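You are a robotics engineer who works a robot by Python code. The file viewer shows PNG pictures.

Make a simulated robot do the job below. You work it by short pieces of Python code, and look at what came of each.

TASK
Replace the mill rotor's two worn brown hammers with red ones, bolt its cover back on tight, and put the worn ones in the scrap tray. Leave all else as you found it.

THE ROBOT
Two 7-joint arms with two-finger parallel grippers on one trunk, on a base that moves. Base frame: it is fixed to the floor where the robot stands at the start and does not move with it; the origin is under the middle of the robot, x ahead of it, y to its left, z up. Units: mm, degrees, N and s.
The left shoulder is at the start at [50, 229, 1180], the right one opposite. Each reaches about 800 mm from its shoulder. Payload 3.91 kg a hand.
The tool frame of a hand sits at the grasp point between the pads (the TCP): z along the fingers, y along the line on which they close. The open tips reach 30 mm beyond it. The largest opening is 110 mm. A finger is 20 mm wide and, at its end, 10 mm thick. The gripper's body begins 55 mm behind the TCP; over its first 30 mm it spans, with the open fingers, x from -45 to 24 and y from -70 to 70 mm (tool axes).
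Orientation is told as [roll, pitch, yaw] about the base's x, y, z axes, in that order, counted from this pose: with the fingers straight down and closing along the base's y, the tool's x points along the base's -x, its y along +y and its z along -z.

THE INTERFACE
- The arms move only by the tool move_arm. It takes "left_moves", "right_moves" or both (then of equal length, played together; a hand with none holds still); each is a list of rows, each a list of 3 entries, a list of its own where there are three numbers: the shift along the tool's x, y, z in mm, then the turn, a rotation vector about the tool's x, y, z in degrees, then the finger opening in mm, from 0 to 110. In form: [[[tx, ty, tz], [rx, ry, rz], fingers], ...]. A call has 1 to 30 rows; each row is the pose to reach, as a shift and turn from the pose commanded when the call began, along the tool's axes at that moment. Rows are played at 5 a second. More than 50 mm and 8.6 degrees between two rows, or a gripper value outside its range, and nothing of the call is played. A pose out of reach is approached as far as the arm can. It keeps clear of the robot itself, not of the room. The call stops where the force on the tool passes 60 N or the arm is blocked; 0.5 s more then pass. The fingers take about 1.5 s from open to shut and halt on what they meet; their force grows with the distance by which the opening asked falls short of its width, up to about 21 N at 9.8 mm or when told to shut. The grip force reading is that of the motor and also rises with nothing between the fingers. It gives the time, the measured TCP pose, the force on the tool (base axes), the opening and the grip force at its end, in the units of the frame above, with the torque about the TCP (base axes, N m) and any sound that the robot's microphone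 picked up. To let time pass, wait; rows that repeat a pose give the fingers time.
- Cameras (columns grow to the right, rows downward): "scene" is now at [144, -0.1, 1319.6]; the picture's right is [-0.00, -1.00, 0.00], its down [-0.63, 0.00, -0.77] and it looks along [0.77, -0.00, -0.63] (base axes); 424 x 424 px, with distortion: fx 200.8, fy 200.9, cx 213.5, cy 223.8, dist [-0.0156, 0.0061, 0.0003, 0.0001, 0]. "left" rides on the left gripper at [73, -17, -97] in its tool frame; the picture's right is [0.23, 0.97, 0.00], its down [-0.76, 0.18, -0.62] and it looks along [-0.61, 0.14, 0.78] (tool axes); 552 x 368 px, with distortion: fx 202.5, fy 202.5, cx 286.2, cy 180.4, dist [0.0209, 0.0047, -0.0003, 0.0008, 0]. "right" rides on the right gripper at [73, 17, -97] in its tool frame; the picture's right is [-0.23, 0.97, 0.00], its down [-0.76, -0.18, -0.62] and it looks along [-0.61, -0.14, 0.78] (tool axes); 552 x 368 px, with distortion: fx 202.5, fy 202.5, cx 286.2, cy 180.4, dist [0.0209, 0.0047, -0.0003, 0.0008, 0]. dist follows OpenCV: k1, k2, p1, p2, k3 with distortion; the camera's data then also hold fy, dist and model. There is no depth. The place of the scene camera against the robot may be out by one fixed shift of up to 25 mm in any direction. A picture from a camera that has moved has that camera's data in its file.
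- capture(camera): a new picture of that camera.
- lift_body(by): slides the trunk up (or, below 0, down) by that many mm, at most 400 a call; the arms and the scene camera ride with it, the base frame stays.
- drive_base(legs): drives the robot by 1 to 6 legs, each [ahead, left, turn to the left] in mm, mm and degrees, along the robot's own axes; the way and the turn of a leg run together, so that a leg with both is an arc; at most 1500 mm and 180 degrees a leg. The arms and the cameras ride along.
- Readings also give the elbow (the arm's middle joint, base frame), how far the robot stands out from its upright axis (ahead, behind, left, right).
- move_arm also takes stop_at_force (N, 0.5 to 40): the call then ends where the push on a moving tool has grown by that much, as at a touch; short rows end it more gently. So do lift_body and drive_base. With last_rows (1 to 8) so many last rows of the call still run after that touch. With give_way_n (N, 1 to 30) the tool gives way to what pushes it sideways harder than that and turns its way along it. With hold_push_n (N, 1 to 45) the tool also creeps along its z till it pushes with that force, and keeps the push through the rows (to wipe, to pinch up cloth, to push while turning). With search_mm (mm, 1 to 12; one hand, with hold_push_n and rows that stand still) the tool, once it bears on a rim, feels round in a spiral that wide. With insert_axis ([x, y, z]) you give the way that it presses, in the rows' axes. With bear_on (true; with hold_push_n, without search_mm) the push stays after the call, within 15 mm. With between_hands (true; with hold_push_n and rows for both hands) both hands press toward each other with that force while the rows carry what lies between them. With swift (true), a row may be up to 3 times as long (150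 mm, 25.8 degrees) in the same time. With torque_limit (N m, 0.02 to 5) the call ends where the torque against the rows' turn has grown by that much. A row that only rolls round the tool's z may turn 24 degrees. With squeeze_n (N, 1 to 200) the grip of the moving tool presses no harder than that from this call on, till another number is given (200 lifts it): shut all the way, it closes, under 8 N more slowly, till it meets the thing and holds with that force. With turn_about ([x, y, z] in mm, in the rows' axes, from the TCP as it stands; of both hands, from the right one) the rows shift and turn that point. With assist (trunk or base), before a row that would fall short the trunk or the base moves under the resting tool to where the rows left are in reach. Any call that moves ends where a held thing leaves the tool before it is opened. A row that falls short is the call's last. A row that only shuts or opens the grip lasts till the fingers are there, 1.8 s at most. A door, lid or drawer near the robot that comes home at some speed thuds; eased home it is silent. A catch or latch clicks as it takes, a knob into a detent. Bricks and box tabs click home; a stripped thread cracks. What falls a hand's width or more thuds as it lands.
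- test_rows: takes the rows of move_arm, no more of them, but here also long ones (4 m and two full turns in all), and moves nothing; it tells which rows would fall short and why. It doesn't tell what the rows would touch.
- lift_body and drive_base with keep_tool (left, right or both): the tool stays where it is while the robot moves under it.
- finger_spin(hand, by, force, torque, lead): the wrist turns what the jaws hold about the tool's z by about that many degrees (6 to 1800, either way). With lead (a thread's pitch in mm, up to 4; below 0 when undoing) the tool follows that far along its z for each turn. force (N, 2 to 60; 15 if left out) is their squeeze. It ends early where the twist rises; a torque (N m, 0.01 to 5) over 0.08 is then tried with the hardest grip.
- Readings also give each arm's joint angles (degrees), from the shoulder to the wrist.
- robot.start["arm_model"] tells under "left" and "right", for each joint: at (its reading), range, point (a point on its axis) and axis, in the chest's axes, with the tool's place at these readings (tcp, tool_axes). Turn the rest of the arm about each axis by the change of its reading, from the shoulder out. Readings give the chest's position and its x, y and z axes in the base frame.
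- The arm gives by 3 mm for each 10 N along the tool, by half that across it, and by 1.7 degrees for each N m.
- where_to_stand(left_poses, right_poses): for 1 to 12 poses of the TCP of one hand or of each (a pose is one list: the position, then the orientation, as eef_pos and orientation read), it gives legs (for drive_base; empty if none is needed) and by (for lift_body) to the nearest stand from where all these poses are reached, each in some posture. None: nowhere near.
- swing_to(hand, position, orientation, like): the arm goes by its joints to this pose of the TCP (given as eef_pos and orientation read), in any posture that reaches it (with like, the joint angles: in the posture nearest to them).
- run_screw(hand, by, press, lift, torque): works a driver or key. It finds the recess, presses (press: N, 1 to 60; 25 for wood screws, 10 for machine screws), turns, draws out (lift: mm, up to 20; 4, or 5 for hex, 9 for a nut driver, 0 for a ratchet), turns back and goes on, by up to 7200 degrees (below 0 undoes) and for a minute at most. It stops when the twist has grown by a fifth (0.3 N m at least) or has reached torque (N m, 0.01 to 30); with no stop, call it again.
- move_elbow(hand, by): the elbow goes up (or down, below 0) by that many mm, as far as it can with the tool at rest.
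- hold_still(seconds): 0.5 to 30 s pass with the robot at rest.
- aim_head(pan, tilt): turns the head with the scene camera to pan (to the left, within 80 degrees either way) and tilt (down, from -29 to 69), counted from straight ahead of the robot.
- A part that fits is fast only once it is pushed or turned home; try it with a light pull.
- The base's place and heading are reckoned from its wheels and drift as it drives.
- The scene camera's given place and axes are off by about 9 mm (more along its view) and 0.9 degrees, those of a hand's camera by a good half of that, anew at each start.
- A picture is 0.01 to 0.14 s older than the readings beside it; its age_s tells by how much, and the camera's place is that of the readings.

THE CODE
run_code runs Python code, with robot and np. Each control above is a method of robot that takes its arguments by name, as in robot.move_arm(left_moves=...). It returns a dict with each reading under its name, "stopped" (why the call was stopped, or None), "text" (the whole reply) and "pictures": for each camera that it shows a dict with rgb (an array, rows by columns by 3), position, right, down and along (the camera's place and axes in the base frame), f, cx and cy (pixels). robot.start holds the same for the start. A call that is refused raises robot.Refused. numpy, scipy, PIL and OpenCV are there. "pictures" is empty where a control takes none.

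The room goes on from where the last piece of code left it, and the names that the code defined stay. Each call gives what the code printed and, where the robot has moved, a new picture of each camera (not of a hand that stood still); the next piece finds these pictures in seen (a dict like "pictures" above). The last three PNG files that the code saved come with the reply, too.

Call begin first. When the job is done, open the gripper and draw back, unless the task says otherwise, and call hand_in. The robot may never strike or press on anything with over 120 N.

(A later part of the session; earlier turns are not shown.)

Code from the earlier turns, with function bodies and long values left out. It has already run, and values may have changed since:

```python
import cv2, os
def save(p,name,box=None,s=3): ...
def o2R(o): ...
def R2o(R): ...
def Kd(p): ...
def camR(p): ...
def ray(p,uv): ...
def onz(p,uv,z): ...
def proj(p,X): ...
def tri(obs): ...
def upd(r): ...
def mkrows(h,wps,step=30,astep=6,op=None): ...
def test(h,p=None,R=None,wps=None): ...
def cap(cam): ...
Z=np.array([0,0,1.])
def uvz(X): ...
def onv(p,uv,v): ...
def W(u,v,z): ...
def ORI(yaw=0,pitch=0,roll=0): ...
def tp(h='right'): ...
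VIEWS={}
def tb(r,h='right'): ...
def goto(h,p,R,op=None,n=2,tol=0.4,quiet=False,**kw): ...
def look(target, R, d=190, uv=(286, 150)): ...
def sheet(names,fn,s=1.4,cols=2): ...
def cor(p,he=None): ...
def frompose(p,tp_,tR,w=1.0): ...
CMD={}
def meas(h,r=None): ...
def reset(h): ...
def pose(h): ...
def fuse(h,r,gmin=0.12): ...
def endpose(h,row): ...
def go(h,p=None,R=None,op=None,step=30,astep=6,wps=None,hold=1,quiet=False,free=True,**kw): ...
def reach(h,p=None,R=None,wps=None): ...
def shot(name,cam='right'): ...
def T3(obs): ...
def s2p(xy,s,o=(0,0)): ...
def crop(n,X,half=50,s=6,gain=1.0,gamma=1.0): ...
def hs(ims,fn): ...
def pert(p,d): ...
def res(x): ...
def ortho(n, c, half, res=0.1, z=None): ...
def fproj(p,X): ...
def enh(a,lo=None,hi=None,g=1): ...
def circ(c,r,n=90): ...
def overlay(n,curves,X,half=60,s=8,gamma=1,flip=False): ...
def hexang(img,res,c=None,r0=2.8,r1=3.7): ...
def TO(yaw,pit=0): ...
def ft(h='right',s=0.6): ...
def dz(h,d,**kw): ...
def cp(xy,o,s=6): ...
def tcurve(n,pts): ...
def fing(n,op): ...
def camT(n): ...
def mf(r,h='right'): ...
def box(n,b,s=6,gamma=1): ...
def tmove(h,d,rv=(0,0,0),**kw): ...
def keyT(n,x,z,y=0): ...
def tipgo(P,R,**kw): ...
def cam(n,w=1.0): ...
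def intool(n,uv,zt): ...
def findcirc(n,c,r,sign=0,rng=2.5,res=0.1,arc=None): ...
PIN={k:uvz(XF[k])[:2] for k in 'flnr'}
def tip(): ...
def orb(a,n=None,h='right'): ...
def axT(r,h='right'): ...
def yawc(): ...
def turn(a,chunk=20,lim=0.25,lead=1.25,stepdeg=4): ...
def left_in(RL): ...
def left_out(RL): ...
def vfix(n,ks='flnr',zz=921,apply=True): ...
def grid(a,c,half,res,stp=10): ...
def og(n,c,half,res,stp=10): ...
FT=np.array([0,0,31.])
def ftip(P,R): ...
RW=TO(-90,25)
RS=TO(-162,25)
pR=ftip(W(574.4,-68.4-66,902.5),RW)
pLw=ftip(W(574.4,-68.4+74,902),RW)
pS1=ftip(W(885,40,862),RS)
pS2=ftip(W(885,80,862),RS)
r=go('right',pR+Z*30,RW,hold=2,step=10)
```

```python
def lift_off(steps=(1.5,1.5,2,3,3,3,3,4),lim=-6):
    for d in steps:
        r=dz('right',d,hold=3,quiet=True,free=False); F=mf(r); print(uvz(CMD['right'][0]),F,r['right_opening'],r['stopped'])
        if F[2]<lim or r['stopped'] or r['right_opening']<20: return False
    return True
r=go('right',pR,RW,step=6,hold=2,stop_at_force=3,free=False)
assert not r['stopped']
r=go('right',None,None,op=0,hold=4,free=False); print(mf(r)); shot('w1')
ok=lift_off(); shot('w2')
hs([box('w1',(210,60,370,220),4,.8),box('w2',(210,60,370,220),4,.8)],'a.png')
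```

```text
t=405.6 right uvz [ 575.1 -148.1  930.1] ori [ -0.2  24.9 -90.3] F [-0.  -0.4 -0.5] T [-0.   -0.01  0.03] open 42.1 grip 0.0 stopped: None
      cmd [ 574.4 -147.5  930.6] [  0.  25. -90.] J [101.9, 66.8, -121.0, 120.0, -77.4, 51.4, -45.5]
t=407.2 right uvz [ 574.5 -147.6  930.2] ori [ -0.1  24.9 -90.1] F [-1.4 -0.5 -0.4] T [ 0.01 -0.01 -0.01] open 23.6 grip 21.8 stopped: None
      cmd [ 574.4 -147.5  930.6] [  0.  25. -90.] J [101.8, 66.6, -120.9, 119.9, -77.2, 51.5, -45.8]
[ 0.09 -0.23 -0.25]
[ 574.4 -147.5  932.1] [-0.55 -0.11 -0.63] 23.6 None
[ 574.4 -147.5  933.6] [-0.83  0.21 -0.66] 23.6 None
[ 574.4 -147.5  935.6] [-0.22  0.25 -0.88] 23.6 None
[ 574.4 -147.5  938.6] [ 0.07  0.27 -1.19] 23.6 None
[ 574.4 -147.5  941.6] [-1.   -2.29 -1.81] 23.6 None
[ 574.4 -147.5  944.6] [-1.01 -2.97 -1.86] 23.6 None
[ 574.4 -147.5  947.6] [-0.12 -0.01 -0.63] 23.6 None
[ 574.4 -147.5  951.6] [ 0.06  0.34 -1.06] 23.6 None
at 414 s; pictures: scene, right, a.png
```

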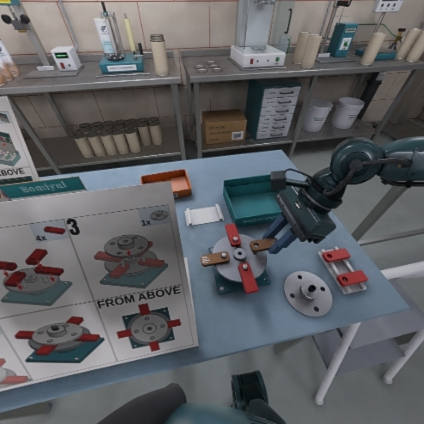

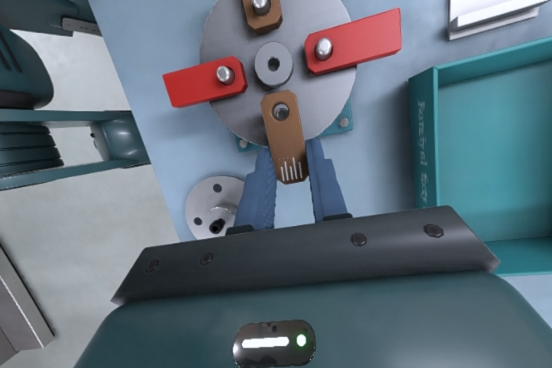

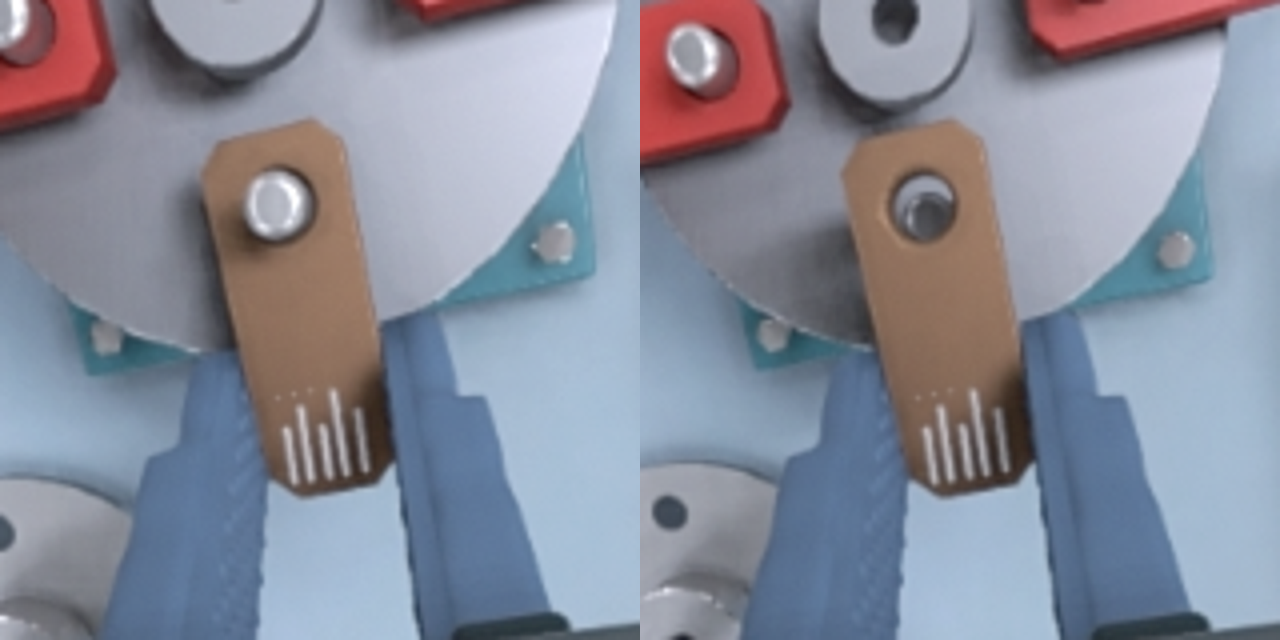

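```python
pS1=ftip(W(888,52,862),RS)
r=go('right',wps=[(pR+Z*70,RW),(W(700,-60,1005),RS),(pS1+Z*70,RS)],step=20,astep=6,hold=2)
print(mf(r)); shot('t0')
hs([og('t0',(890,70,887),110,0.25,20)],'a.png')
```

```text
t=420.2 right uvz [876.2  49.1 957.9] ori [  -0.2   25.  -162.1] F [ 0.2  0.8 -0.4] T [ 0.01 -0.   -0.02] open 23.6 grip 21.5 stopped: None
      cmd [875.62  48.09 959.83] [  -0.02   25.   -162.01] J [91.1, 1.3, -108.8, 42.1, -86.0, 55.4, 26.1]
[ 1.19  0.26 -1.24]
at 420 s; pictures: scene, right, a.png
```

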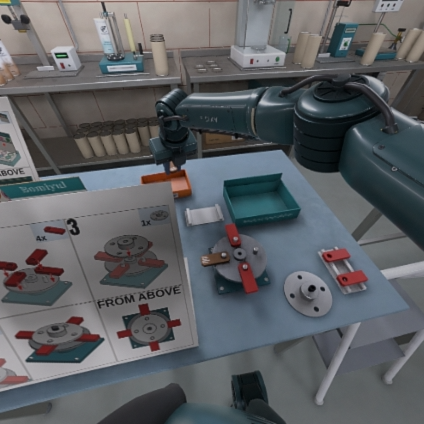

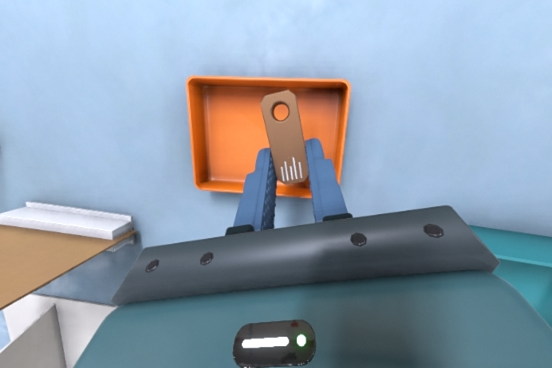

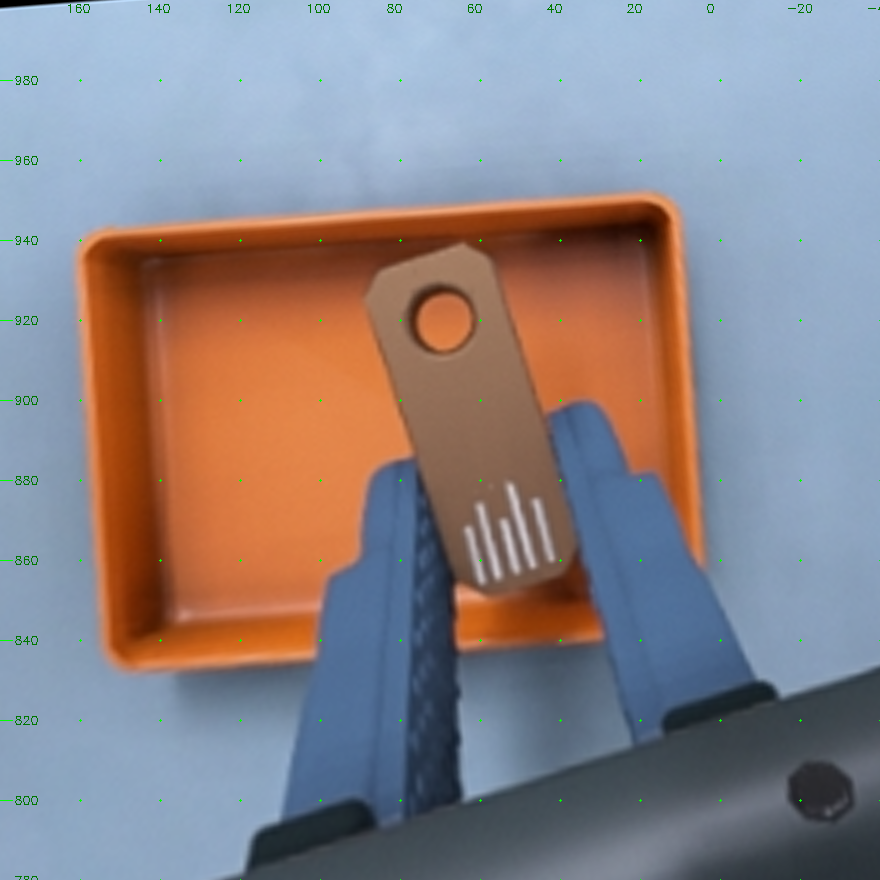

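```python
def drop_in(P):
    r=go('right',ftip(P+Z*15,RS),RS,step=12,hold=2,stop_at_force=4,quiet=True)
    for i in range(12):
        r=dz('right',-1.5,hold=3,quiet=True,free=False); F=mf(r)
        if F[2]>0.3 or r['stopped']: break
    print('touch at tip z',uvz(CMD['right'][0]+CMD['right'][1]@FT),F)
    r=dz('right',0.7,quiet=True,free=False)
    r=go('right',None,None,op=34,hold=3,free=False)
    return go('right',CMD['right'][0]+Z*75,None,step=12,hold=2)
r=drop_in(W(886,50,862)); shot('t1')
r=go('right',wps=[(W(720,-40,1005),RS),(W(600,-40,1005),RW),(pLw+Z*32,RW)],op=42,step=25,hold=2)
shot('w3'); vfix('w3','rfn')
hs([box('t1',(170,50,370,230),4,.9),cv2.resize(og('w3',(574.4,-40,913),70,0.2,20),(720,720))],'a.png')
```

```text
touch at tip z [886.01  50.05 865.05] [ 0.69 -0.69  1.45]
t=431.8 right uvz [873.4  48.4 895.2] ori [   0.    25.1 -162. ] F [-1.   1.5  2.9] T [ 0.05  0.03 -0.01] open 33.4 grip 0.0 stopped: None
      cmd [873.56  45.99 893.84] [  -0.02   25.   -162.01] J [84.4, -0.7, -110.3, 37.9, -88.2, 49.9, 25.6]
t=433.7 right uvz [874.7  46.5 970.2] ori [   0.    25.1 -162.1] F [0.5 0.  0. ] T [-0.    0.03 -0.02] open 33.4 grip 0.1 stopped: None
      cmd [873.69  46.05 969.01] [  -0.02   25.01 -162.02] J [92.3, 2.5, -108.2, 44.6, -86.7, 56.3, 27.4]
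t=438.9 right uvz [575.3  -5.9 962.9] ori [ -0.1  25.  -90.2] F [ 0.1 -0.8  0.7] T [ 0.01 -0.    0.02] open 41.8 grip 0.1 stopped: None
      cmd [574.5   -7.31 962.19] [ -0.01  25.   -90.02] J [103.2, 42.3, -115.1, 120.6, -81.8, 47.1, -17.4]
pin offsets [[1.8, 2.0], [0.5, -2.5], [-2.0, -2.5]] -> [ 0.5 -2.5]
at 439 s; pictures: scene, right, a.png
```

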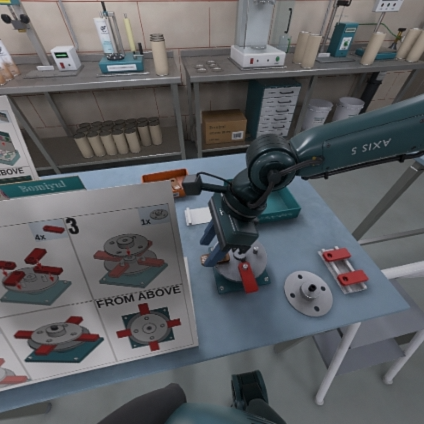

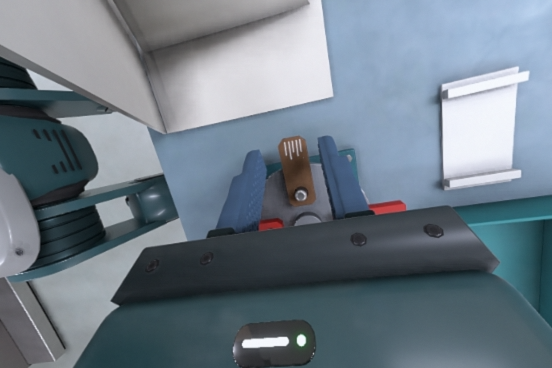

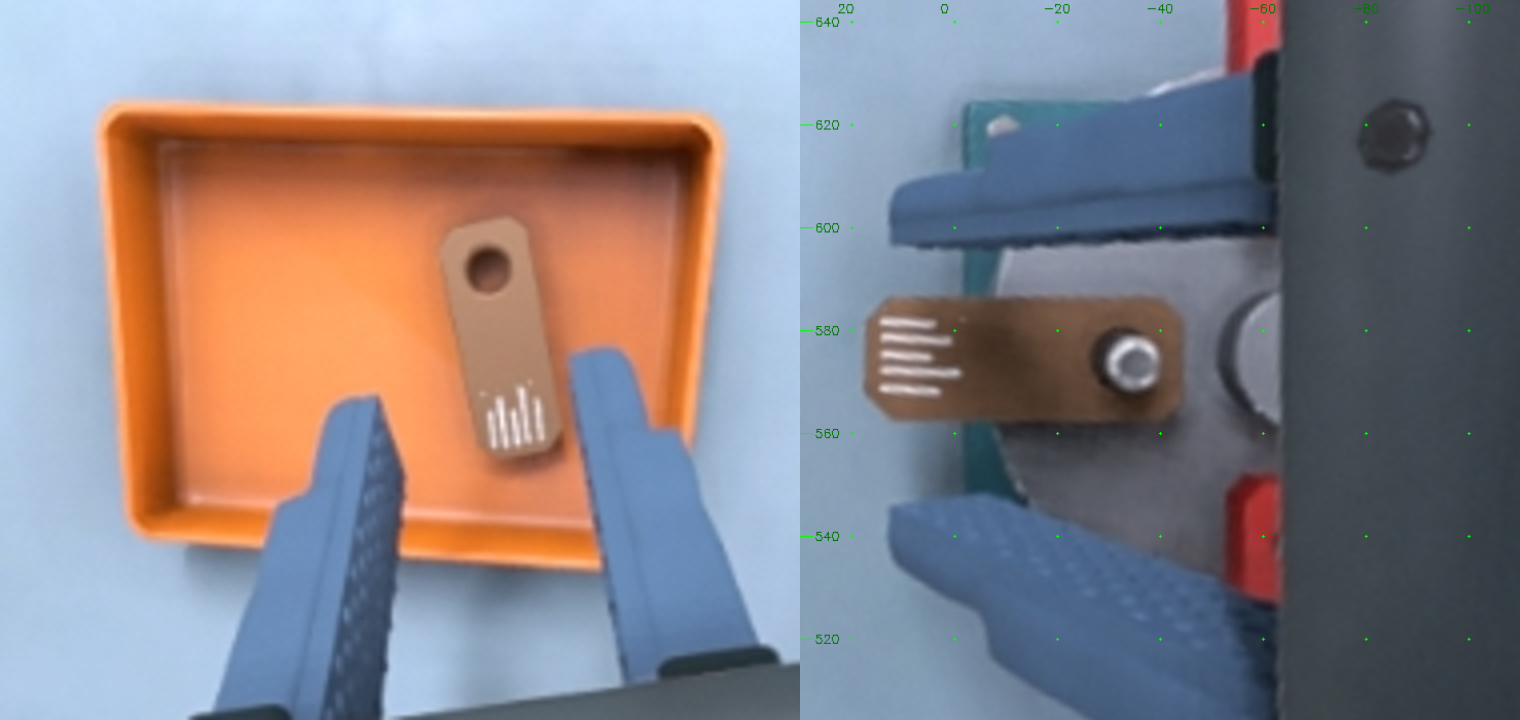

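```python
CMD['right']=(CMD['right'][0]+W(0.5,-2.5,0),CMD['right'][1]); vfix('w3','l')
r=go('right',pLw,RW,step=6,hold=2,stop_at_force=3,free=False)
assert not r['stopped']
r=go('right',None,None,op=0,hold=4,free=False); print(mf(r)); shot('w4')
ok=lift_off(); shot('w5')
hs([box('w4',(210,80,370,240),4,.8),box('w5',(210,80,370,240),4,.8)],'a.png')
for P,R in [(W(912,105,864),TO(-162,25)),(W(908,108,864),TO(-155,28)),(W(908,108,864),TO(-155,32))]:
    print(reach('right',wps=[(pLw+Z*70,RW),(W(700,-30,1000),R),(ftip(P,R)+Z*70,R),(ftip(P,R),R)]))
```

```text
pin offsets [[0.1, 0.3]] -> [0.1 0.3]
t=440.9 right uvz [575.   -6.1 930.8] ori [ -0.1  25.  -90.2] F [-0.6 -1.2  0.4] T [-0.01  0.06  0.  ] open 41.8 grip 0.0 stopped: None
      cmd [574.4  -7.5 930.1] [  0.  25. -90.] J [99.2, 41.3, -117.1, 119.1, -86.4, 44.1, -16.8]
t=442.5 right uvz [575.   -6.  930.8] ori [ -0.1  25.  -90.2] F [-0.4  0.3 -0.1] T [ 0.02 -0.01  0.  ] open 23.8 grip 20.8 stopped: None
      cmd [574.4  -7.5 930.1] [  0.  25. -90.] J [99.2, 41.2, -117.1, 119.1, -86.4, 44.1, -16.7]
[ 0.11 -0.01 -0.25]
[574.4  -7.5 931.6] [ 0.07 -0.22 -0.03] 23.8 None
[574.4  -7.5 933.1] [-0.5  -0.13 -0.01] 23.8 None
[574.4  -7.5 935.1] [-0.33 -0.28 -0.98] 23.8 None
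[574.4  -7.5 938.1] [ 0.69 -0.55 -1.18] 23.8 None
[574.4  -7.5 941.1] [ 0.47 -0.38 -0.73] 23.8 None
[574.4  -7.5 944.1] [ 0.45  0.9  -1.18] 23.8 None
[574.4  -7.5 947.1] [-0.21  0.33 -0.83] 23.8 None
[574.4  -7.5 951.1] [ 0.46 -0.01 -1.28] 23.8 None
right hand would fall short: row 8, 9 (row 8: the arm is stretched; short by 13.0 mm and 0.0 degrees; no clear posture reaches the last pose from here; it does with the base 100.0 mm ahead and 0.0 to the left; with assist the robot looks for a place from which the rows are in reach)
False
right hand would fall short: row 9 (row 9: the arm is stretched; short by 46.0 mm and 0.0 degrees; the last pose is in reach with the trunk moved by -100.0 mm; with assist the robot looks for a place from which the rows are in reach)
False
True
at 450 s; pictures: scene, right, a.png
```

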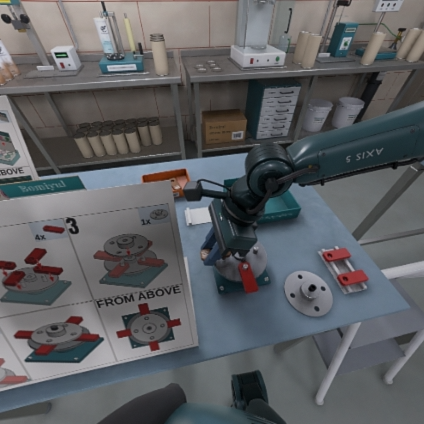

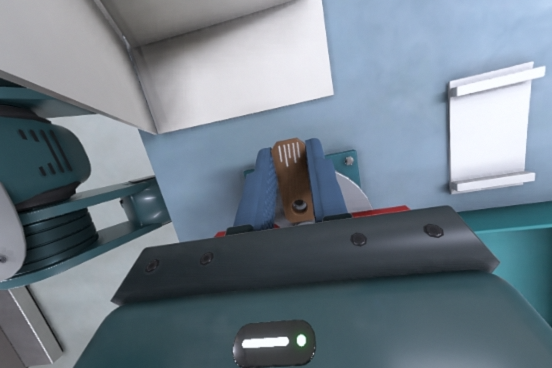

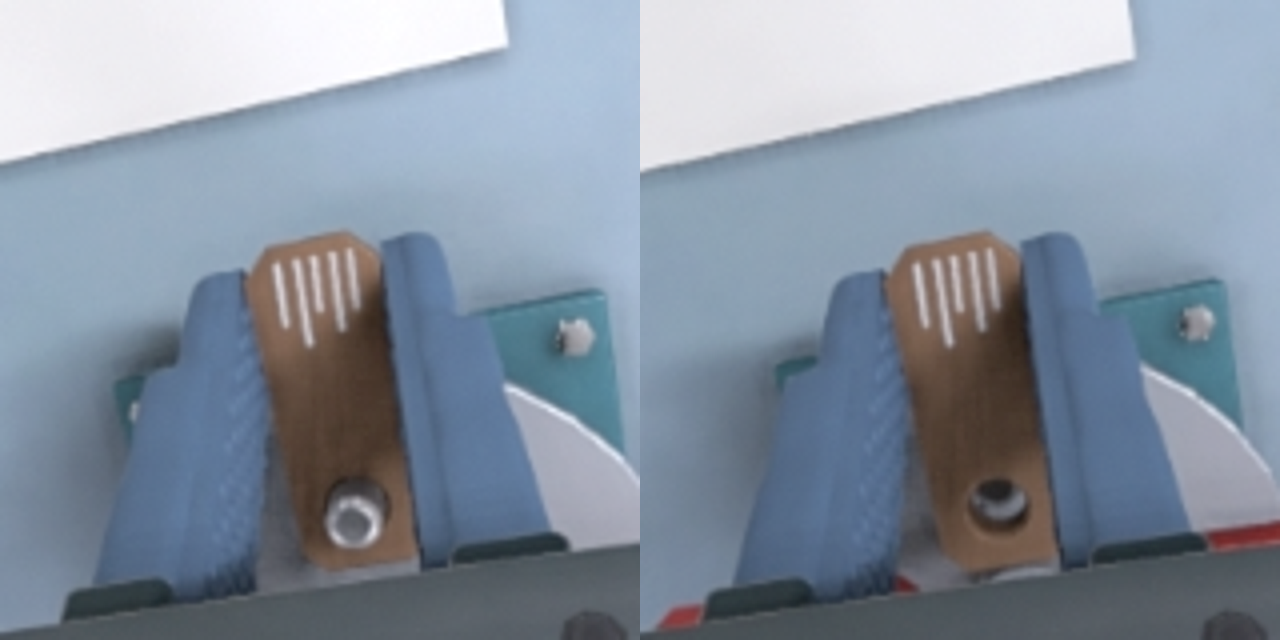

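```python
RS=TO(-155,34); P2=W(905,109,868)
w=[(pLw+Z*70,RW),(W(700,-40,1005),RS),(ftip(P2,RS)+Z*70,RS)]
assert reach('right',wps=w+[(ftip(P2-Z*5,RS),RS)])
r=go('right',wps=w,step=20,astep=6,hold=2); shot('t2')
r=drop_in(P2); shot('t3')
hs([box('t2',(170,50,390,240),3,.9),box('t3',(170,50,390,240),3,.9)],'a.png')
```

```text
t=455.7 right uvz [890.9 104.4 962.4] ori [  -0.1   34.1 -155. ] F [ 0.6  0.1 -1.2] T [0.   0.01 0.  ] open 23.8 grip 21.2 stopped: None
      cmd [889.48 102.   963.54] [  -0.01   34.01 -155.  ] J [87.8, -4.1, -104.9, 37.2, -91.8, 47.1, 22.0]
touch at tip z [904.87 109.17 866.12] [ 0.04 -0.1   3.91]
t=470.4 right uvz [888.8 103.1 893.7] ori [  -0.1   34.3 -155. ] F [-0.8 -0.1  3.4] T [ 0.   -0.03  0.04] open 33.8 grip 0.2 stopped: None
      cmd [889.16 101.83 892.52] [  -0.01   34.01 -155.  ] J [79.8, -8.2, -105.3, 27.6, -92.3, 41.5, 17.2]
t=472.4 right uvz [891.2 103.4 968.9] ori [  -0.1   34.2 -155.2] F [ 0.6  0.3 -0.6] T [ 0.01 -0.    0.01] open 33.6 grip 0.1 stopped: None
      cmd [889.4  102.02 967.68] [  -0.02   34.03 -155.02] J [88.4, -3.8, -104.2, 37.6, -92.0, 47.9, 22.0]
at 472 s; pictures: scene, right, a.png
```

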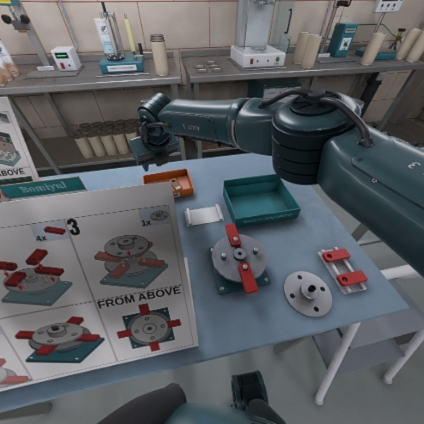

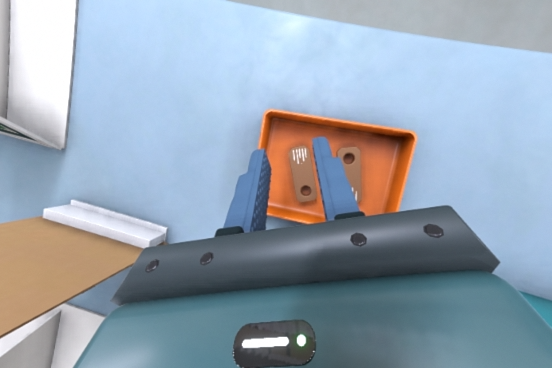

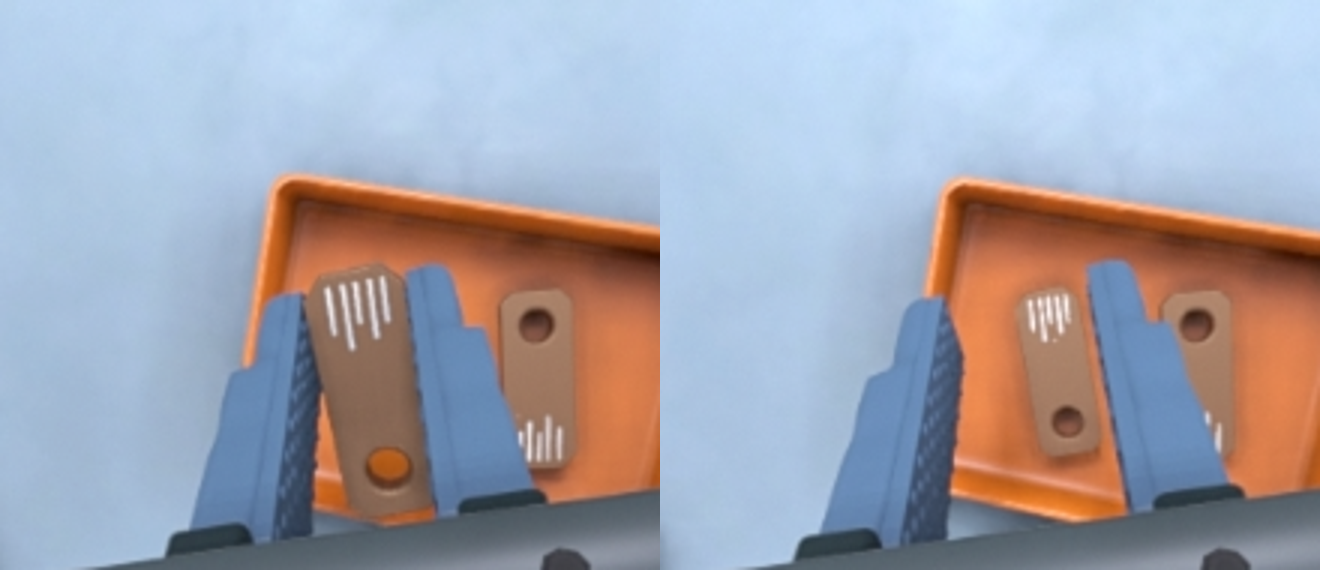

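```python
RN=TO(-90)
r=go('right',wps=[(W(720,-60,1010),TO(-150,20)),(W(600,-240,1000),TO(-110,0)),(W(544.5,-304.5,950),RN)],op=40,step=30,hold=2)
r=go('right',W(544.5,-304.5,925),RN,hold=3,step=10); shot('n0')
print(findcirc('n0',(544.5,-283.7,879.5),5.5,0,rng=3),findcirc('n0',(484.4,-283.4,879.5),5.5,0,rng=3))
hs([og('n0',(520,-295,879.5),55,0.125)],'a.png')
print(reach('right',wps=[(W(544.5,-304.5,990),RN),(W(560,-200,990),TO(-180)),(W(574.4,-12,990),TO(-270)),(W(574.4,-12,935),TO(-270))]))
```

```text
t=476.8 right uvz [ 544.9 -303.1  951.2] ori [  0.3   0.  -89.8] F [ 0.6 -0.3 -0.6] T [0.03 0.02 0.01] open 39.6 grip 0.0 stopped: None
      cmd [ 544.55 -304.33  950.14] [  0.04   0.   -89.98] J [109.5, 84.7, -119.5, 122.9, -94.1, 80.5, -51.5]
t=478.1 right uvz [ 547.1 -301.3  927. ] ori [  0.2   0.  -89.9] F [ 0.1  0.3 -0.3] T [-0.02 -0.02 -0.04] open 39.6 grip 0.1 stopped: None
      cmd [ 544.81 -304.11  925.24] [  0.02   0.   -89.99] J [106.2, 83.3, -121.0, 121.7, -96.5, 76.3, -50.8]
(array([ 542.5, -284.9]), np.float64(1.6510849193786337)) (array([ 483.4, -285. ]), np.float64(1.5922636641380672))
right hand would fall short: row 11, 12 (row 11: joint 7 at its end (1 is at the shoulder); short by 2.0 mm and 13.0 degrees; another posture of the arm reaches the last pose; with assist the robot looks for a place from which the rows are in reach)
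False
at 478 s; pictures: scene, right, a.png
```

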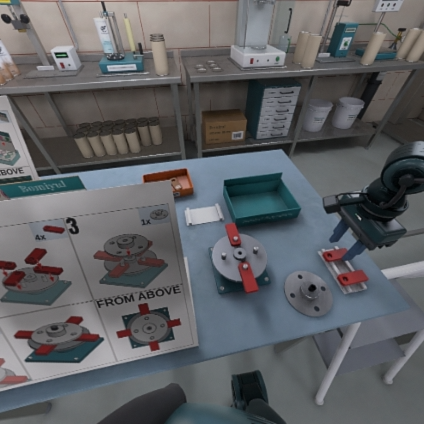

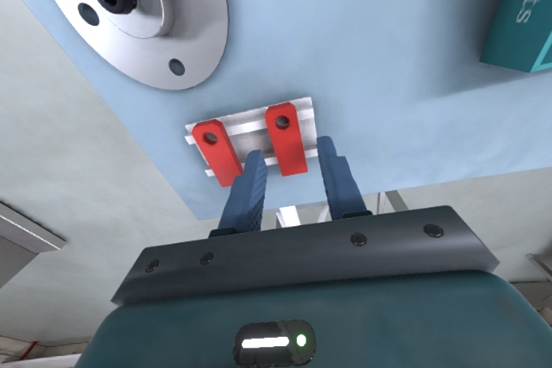

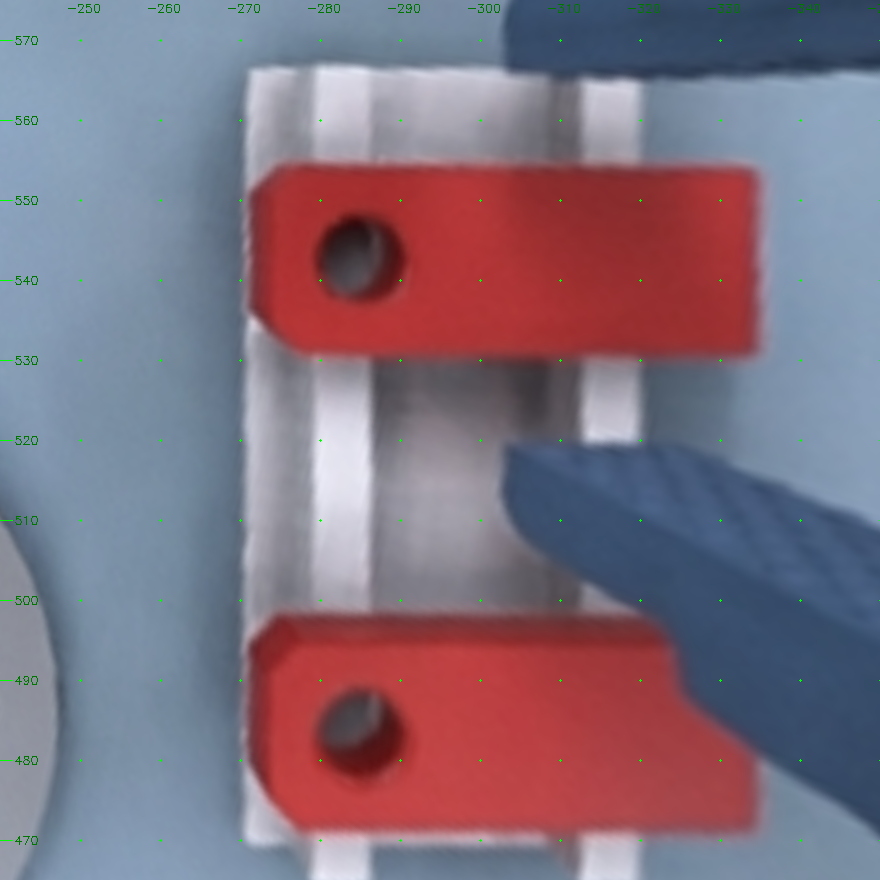

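```python
r=go('right',W(542.7,-305.5,902.3),RN,step=6,hold=2,stop_at_force=3,free=False)
assert not r['stopped']
r=go('right',None,None,op=0,hold=4,free=False); print(mf(r)); shot('n1')
r=dz('right',6,step=3,hold=3,free=False); print(mf(r))
r=dz('right',60,step=12,hold=3); print(mf(r)); shot('n2')
def hole_in_hand(n,zt,guess):
    p=VIEWS[n]; X=p['tp']+p['tR']@np.array([guess[0],guess[1],zt]); c=uvz(X)
    h,sc=findcirc(n,c,5.5,0,rng=2.5); Xh=W(h[0],h[1],c[2]); return p['tR'].T@(Xh-p['tp']),sc,(h[0],h[1],c[2])
ZT=902.3-879.5
for n in ('n1','n2'): print(hole_in_hand(n,ZT,(20.5,0)))
ims=[]
for n in ('n1','n2'):
    c=hole_in_hand(n,ZT,(20.5,0))[2]; ims.append(overlay(n,[circ(c,5.5)],W(*c),30,11,.8))
hs(ims,'a.png')
```

```text
t=479.6 right uvz [ 542.6 -305.5  903.7] ori [  0.2  -0.1 -89.9] F [-0.   0.9  0.5] T [-0.01  0.01  0.  ] open 39.6 grip 0.0 stopped: None
      cmd [ 542.7 -305.5  902.3] [  0.   0. -90.] J [103.0, 83.0, -122.4, 121.0, -99.0, 72.5, -50.5]
t=481.2 right uvz [ 542.7 -305.5  903.8] ori [  0.2  -0.1 -89.9] F [ 0.  -0.2  0.1] T [-0.01  0.    0.  ] open 23.8 grip 21.0 stopped: None
      cmd [ 542.7 -305.5  902.3] [  0.   0. -90.] J [103.0, 83.0, -122.4, 121.0, -99.0, 72.5, -50.5]
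[-0.01  0.2   0.15]
t=482.3 right uvz [ 543.  -303.7  908.1] ori [  0.2   0.  -89.9] F [-0.3  0.2 -1.1] T [ 0.   -0.02  0.03] open 23.8 grip 20.9 stopped: None
      cmd [ 542.7 -305.5  908.3] [  0.   0. -90.] J [103.5, 83.3, -121.8, 121.3, -98.6, 73.4, -50.6]
[-0.02 -0.05 -1.2 ]
t=484.0 right uvz [ 544.3 -304.2  969.4] ori [  0.2   0.  -89.9] F [-0.9 -0.3 -1.6] T [-0.01  0.03 -0.01] open 23.8 grip 21.1 stopped: None
      cmd [ 542.89 -305.34  968.43] [  0.02   0.   -89.99] J [108.7, 85.5, -114.8, 123.3, -92.3, 84.1, -52.0]
[-0.04  0.   -0.46]
(array([21.5, -0.1, 22.8]), np.float64(1.6324390193737264), (np.float64(542.6), np.float64(-284.0), np.float64(879.5)))
(array([21. ,  0.1, 22.8]), np.float64(2.081002314930304), (np.float64(542.9995068850277), np.float64(-284.3396415099861), np.float64(945.632008594599)))
n1 origin (253, 102) scale 11
n2 origin (254, 103) scale 11
at 484 s; pictures: scene, right, a.png
```

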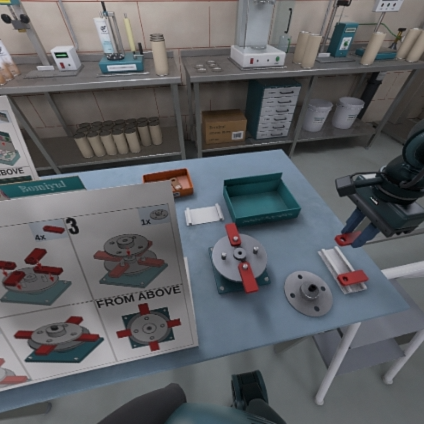

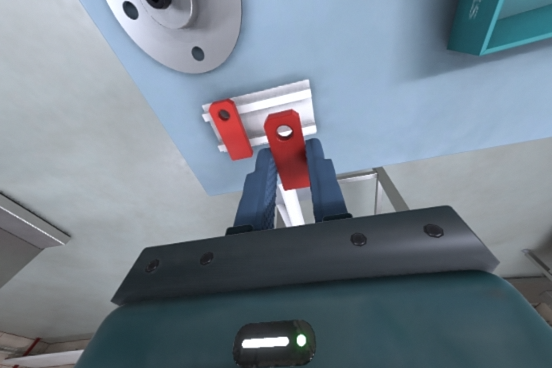

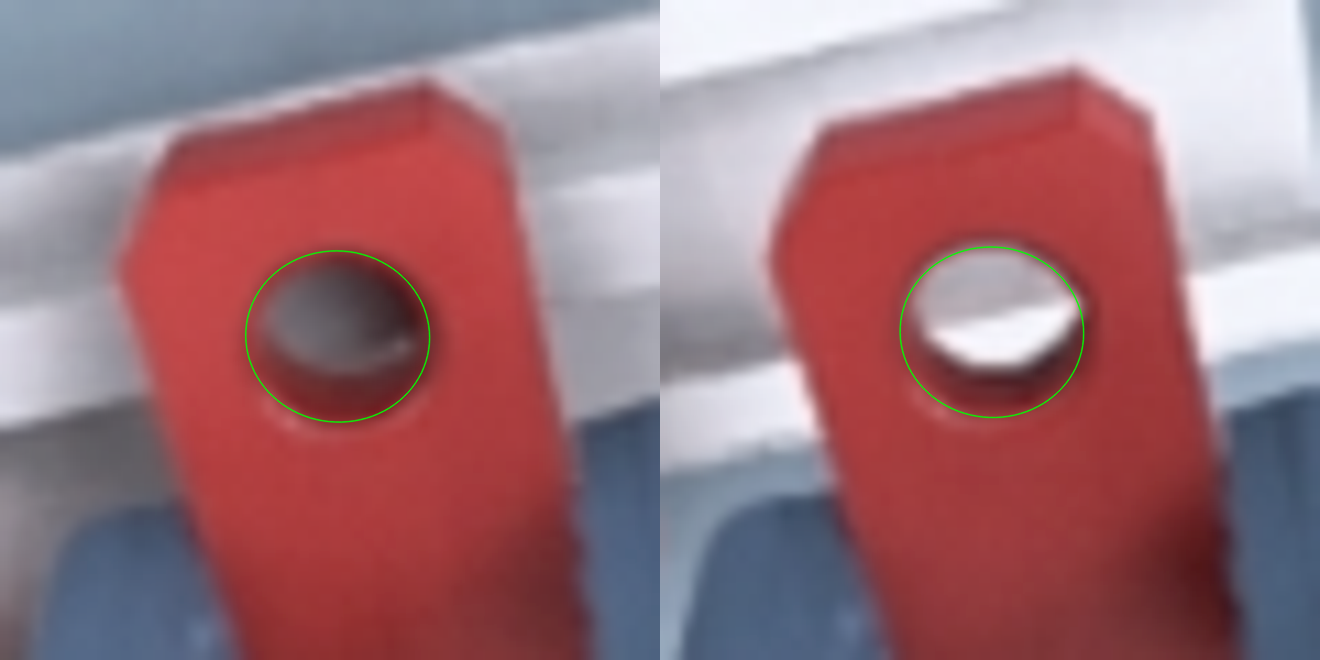

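```python
HH=np.array([20.9,0.1,32.8])
def hgo(P,R,**kw): return go('right',P-R@HH,R,**kw)
def hpos(): p,R=CMD['right']; return uvz(p+R@HH)
PR=W(*PIN['r'],0)
r=go('right',wps=[(W(550,-280,985),RN),(PR+Z*945-RN@HH,RN)],step=20,hold=2)
shot('n3'); vfix('n3','fln')
r=hgo(PR+Z*926,RN,step=6,hold=3,free=False); shot('n4'); vfix('n4','fln')
hs([overlay(n,[circ((*PIN[k],921),4.1) for k in 'flnr'],W(574,-85,921),60,6,.8) for n in ('n3','n4')],'a.png')
```

```text
t=486.6 right uvz [ 573.7 -125.7  977.1] ori [  0.2   0.  -89.9] F [ 0.1 -0.3 -1.1] T [0.   0.01 0.02] open 23.8 grip 20.7 stopped: None
      cmd [ 574.09 -125.14  977.72] [  0.02   0.   -89.99] J [103.4, 51.6, -110.3, 123.2, -88.4, 77.3, -19.5]
pin offsets [[1.1, 0.3], [0.4, -0.4], [-0.1, 0.2]] -> [0.4 0.2]
t=488.0 right uvz [ 574.7 -124.9  959.9] ori [  0.2   0.  -89.9] F [ 0.2  0.  -1.5] T [-0.03  0.01 -0.02] open 23.8 grip 21.2 stopped: None
      cmd [ 574.13 -125.06  958.8 ] [  0.   0. -90.] J [101.3, 51.1, -111.3, 122.7, -90.8, 75.7, -19.0]
pin offsets [[0.0, -0.2], [0.3, -1.3], [0.6, -0.2]] -> [ 0.3 -0.2]
n3 origin (218, 29) scale 6
n4 origin (217, 37) scale 6
at 488 s; pictures: scene, right, a.png
```

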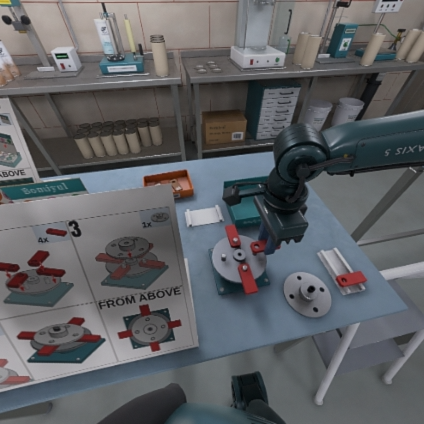

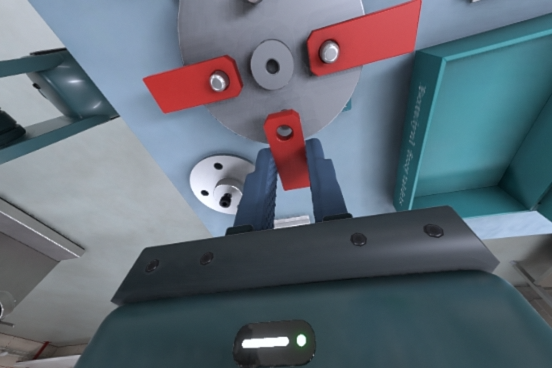

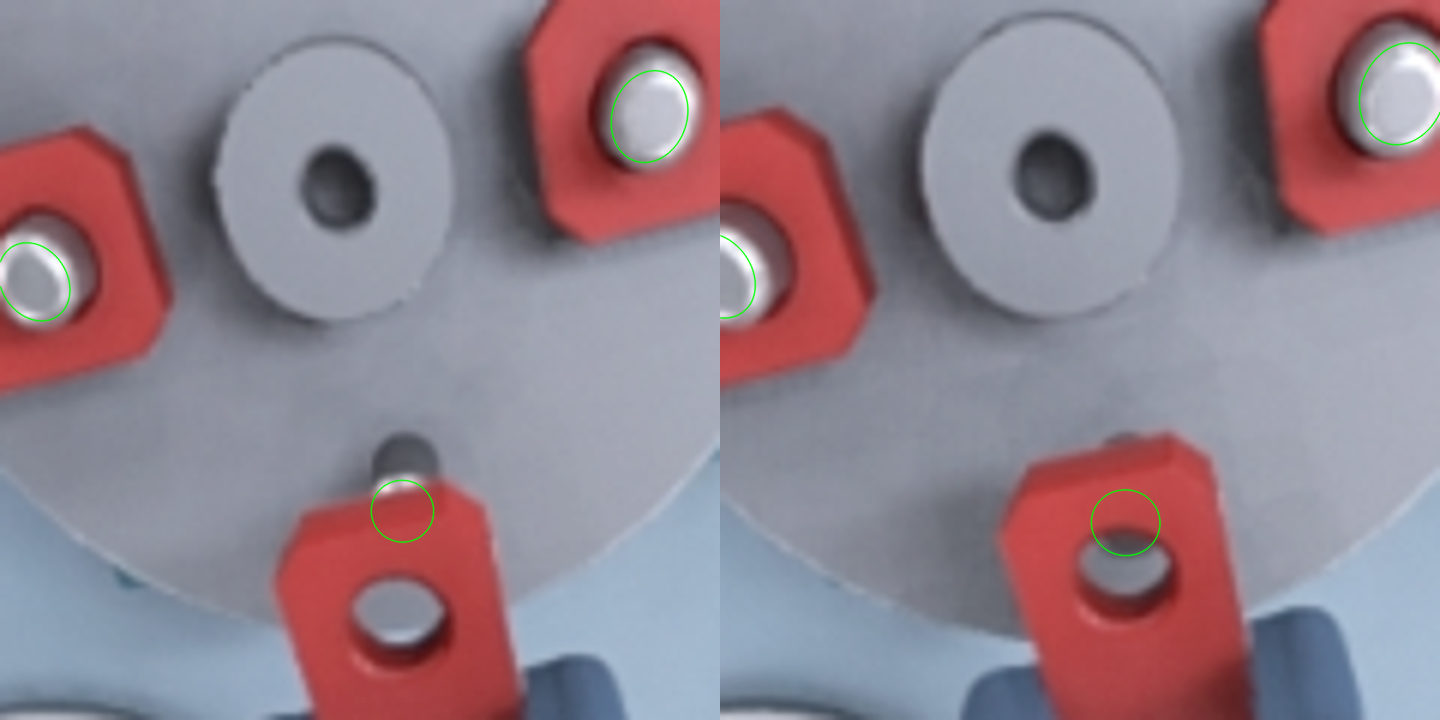

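```python
def settle(posfn,zend,F0,step=1.5,lim=2.5,nmax=30):
    lat=np.zeros(3)
    for i in range(nmax):
        r=go('right',CMD['right'][0]+lat-Z*step,None,hold=3,quiet=True,free=False); F=mf(r)
        print(posfn(),F,r['right_opening'])
        lat=W(F[0],F[1],0)*0.08 if np.hypot(F[0],F[1])>1.2 else np.zeros(3)
        if F[2]-F0>lim or r['stopped'] or posfn()[2]<zend: break
    return r
r=hgo(PR+Z*924,RN,hold=1,free=False,quiet=True)
r=settle(hpos,899,-1.0); shot('n5')
hs([box('n5',(210,60,370,220),5,.8)],'a.png')
```

```text
[ 574.23 -104.16  922.5 ] [ 0.2  -0.2  -1.39] 23.8
[ 574.23 -104.16  921.  ] [ 0.16 -0.02 -0.87] 23.8
[ 574.23 -104.16  919.5 ] [-0.05  0.07 -1.37] 23.8
[ 574.23 -104.16  918.  ] [ 0.13 -0.04 -0.87] 23.8
[ 574.23 -104.16  916.5 ] [ 0.13  0.87 -0.63] 23.8
[ 574.23 -104.16  915.  ] [-0.15  0.34 -0.52] 23.8
[ 574.23 -104.16  913.5 ] [-0.01  0.27 -1.3 ] 23.8
[ 574.23 -104.16  912.  ] [-1.4   1.26 -0.34] 23.8
[ 574.12 -104.06  910.5 ] [-0.67  1.71 -0.31] 23.8
[ 574.07 -103.92  909.  ] [ 0.07  0.59 -0.95] 23.8
[ 574.07 -103.92  907.5 ] [-1.63  2.33 -0.46] 23.8
[ 573.94 -103.73  906.  ] [-2.17  1.53 -0.23] 23.8
[ 573.76 -103.61  904.5 ] [-0.09 -0.22 -0.89] 23.8
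[ 573.76 -103.61  903.  ] [-0.08 -0.4   3.88] 23.8
at 501 s; pictures: scene, right, a.png
```

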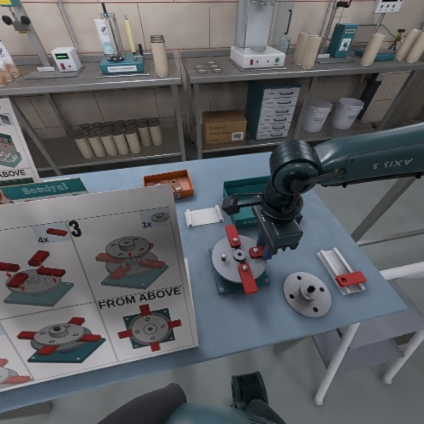

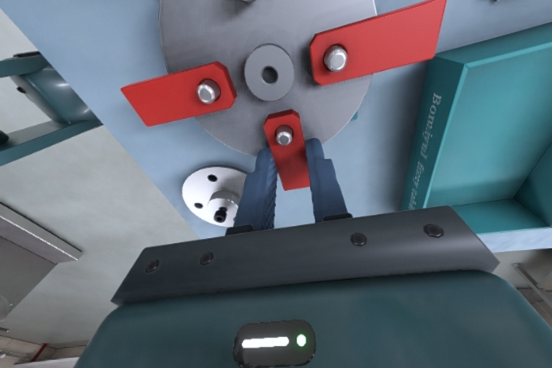

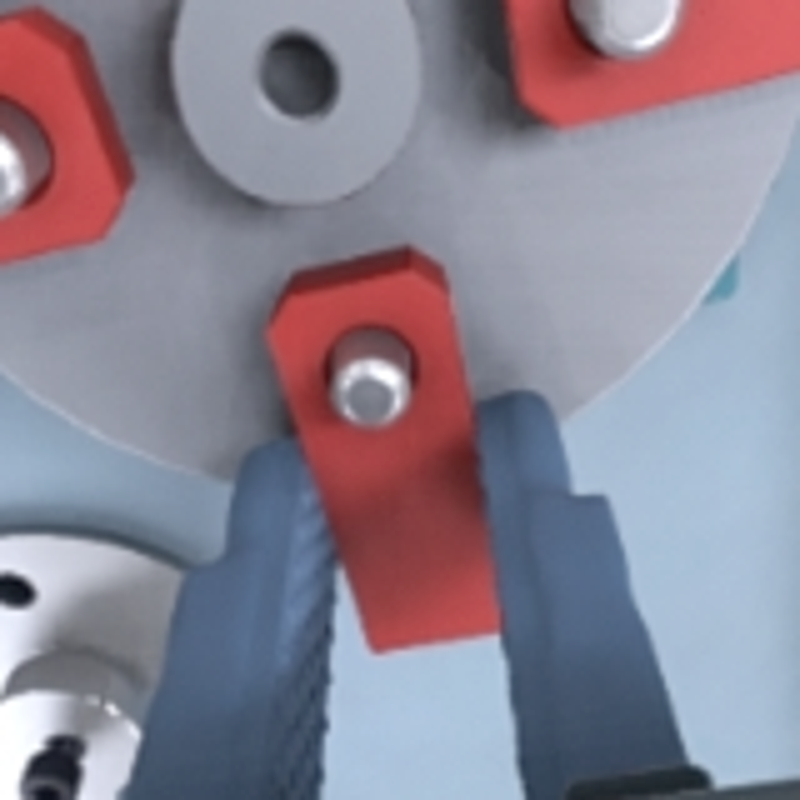

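```python
r=dz('right',0.8,free=False,quiet=True)
r=go('right',None,None,op=40,hold=3,free=False,quiet=True)
r=dz('right',55,step=12,hold=2); shot('n6')
for pit in (0,-8,-14,-20):
    Ra=TO(-90,pit); Rb_=TO(-270,pit)
    print(pit,reach('right',wps=[(W(484,-304,990),Ra),(W(484,-304,902),Ra),(W(484,-304,990),Ra),(W(560,-200,990),TO(-180,pit)),(W(574.4,-18,990),Rb_),(W(574.4,-18,935),Rb_)]))
hs([og('n6',(574.4,-68.4,913.5),100,0.25,20)],'a.png')
```

```text
t=504.6 right uvz [ 575.2 -125.3  992.1] ori [  0.1   0.  -89.9] F [ 0.6 -0.4 -0.3] T [-0.03 -0.01  0.02] open 39.6 grip 0.1 stopped: None
      cmd [ 573.84 -124.6   991.66] [  0.01   0.   -89.99] J [104.3, 51.7, -108.9, 123.1, -86.8, 78.9, -19.8]
right hand would fall short: row 15, 16 (row 15: joint 7 at its end (1 is at the shoulder); short by 3.0 mm and 14.0 degrees; another posture of the arm reaches the last pose; with assist the robot looks for a place from which the rows are in reach)
0 False
right hand would fall short: row 15, 16 (row 15: joint 7 at its end (1 is at the shoulder); short by 1.0 mm and 16.0 degrees; another posture of the arm reaches the last pose; with assist the robot looks for a place from which the rows are in reach)
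-8 False
right hand would fall short: row 15, 16 (row 15: joint 7 at its end (1 is at the shoulder); short by 2.0 mm and 18.0 degrees; another posture of the arm reaches the last pose; with assist the robot looks for a place from which the rows are in reach)
-14 False
right hand would fall short: row 15, 16 (row 15: joint 7 at its end (1 is at the shoulder); short by 1.0 mm and 19.0 degrees; another posture of the arm reaches the last pose; with assist the robot looks for a place from which the rows are in reach)
-20 False
at 505 s; pictures: scene, right, a.png
```

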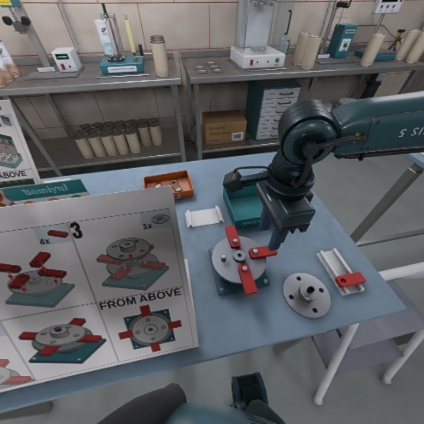

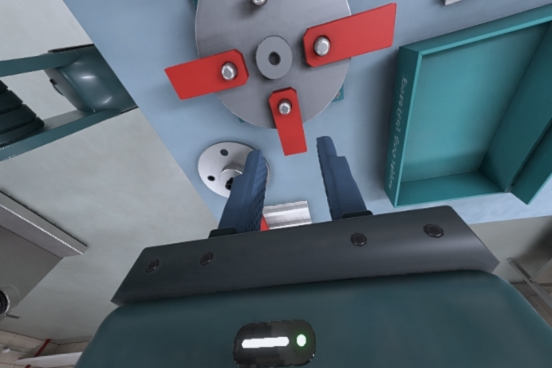

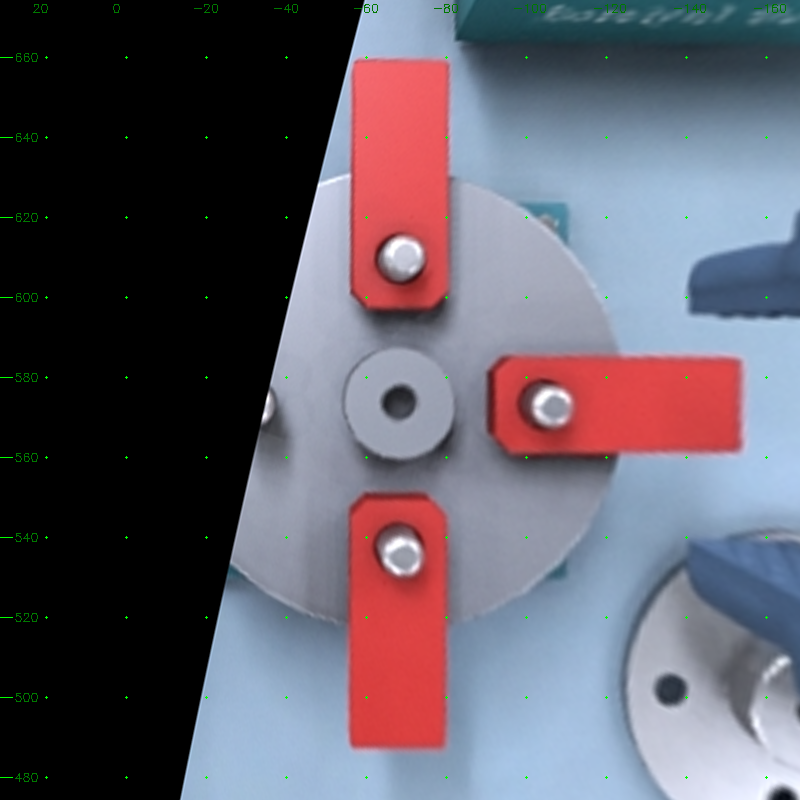

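```python
r=go('right',W(574.4,-60,995),TO(-170),astep=7,quiet=True)
r=go('right',W(574.4,-14,990),TO(-250),astep=7); print(uvz(np.array(r['right_elbow'])))
r=upd(robot.move_elbow(hand='right',by=80)); print(r['right_joint angles'],uvz(np.array(r['right_elbow'])),r['stopped'])
print(reach('right',wps=[(W(574.4,-12,985),TO(-270)),(W(574.4,-12,935),TO(-270))]))
```

```text
t=510.4 right uvz [574.5 -12.5 990.8] ori [  0.1   0.1 109.9] F [ 0.1  0.5 -0.1] T [0.02 0.03 0.03] open 39.6 grip 0.0 stopped: None
      cmd [574.42 -13.82 990.1 ] [  0.01   0.01 109.99] J [107.3, 29.0, -110.2, 116.0, -81.0, 73.4, 153.6]
[ 523.25 -298.11 1264.  ]
[124.1, 20.0, -129.5, 116.0, -67.9, 55.3, 148.0] [ 504.67 -255.14 1348.1 ] None
True
at 512 s; pictures: scene, right
```

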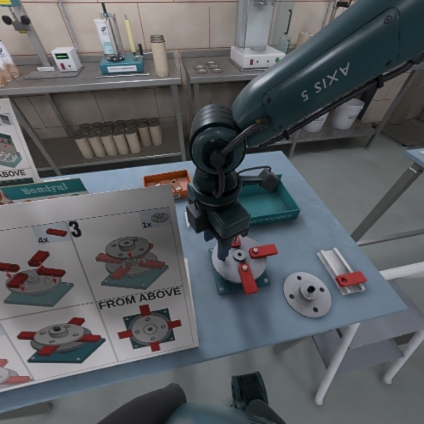

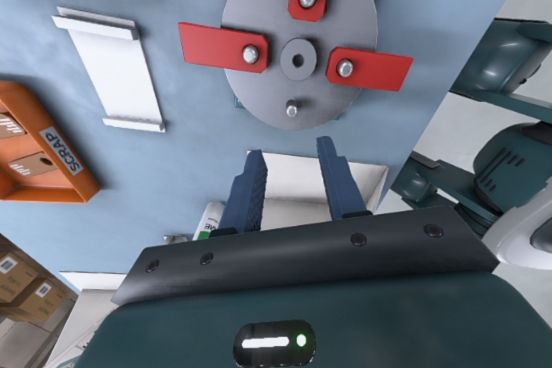

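```python
r=go('right',W(570,-120,995),TO(-190),astep=7,quiet=True)
r=go('right',wps=[(W(520,-280,990),TO(-110)),(W(484,-302,950),RN)],astep=7,quiet=True)
r=go('right',W(484,-302,925),RN,hold=3,step=10); shot('m0')
h,sc=findcirc('m0',(484.4,-283.8,879.5),5.5,0,rng=3); print(h,sc)
hs([og('m0',(490,-295,879.5),45,0.125)],'a.png')
```

```text
t=518.6 right uvz [ 483.  -304.1  927.9] ori [  0.    0.1 -89.7] F [ 1.1  0.7 -0.1] T [ 0.01 -0.01 -0.02] open 39.6 grip 0.0 stopped: None
      cmd [ 483.88 -302.25  925.35] [ -0.     0.01 -89.96] J [108.8, 95.5, -125.7, 132.8, -103.0, 78.9, -50.4]
[ 484.4 -282.8] 1.6935272941900317
at 519 s; pictures: scene, right, a.png
```

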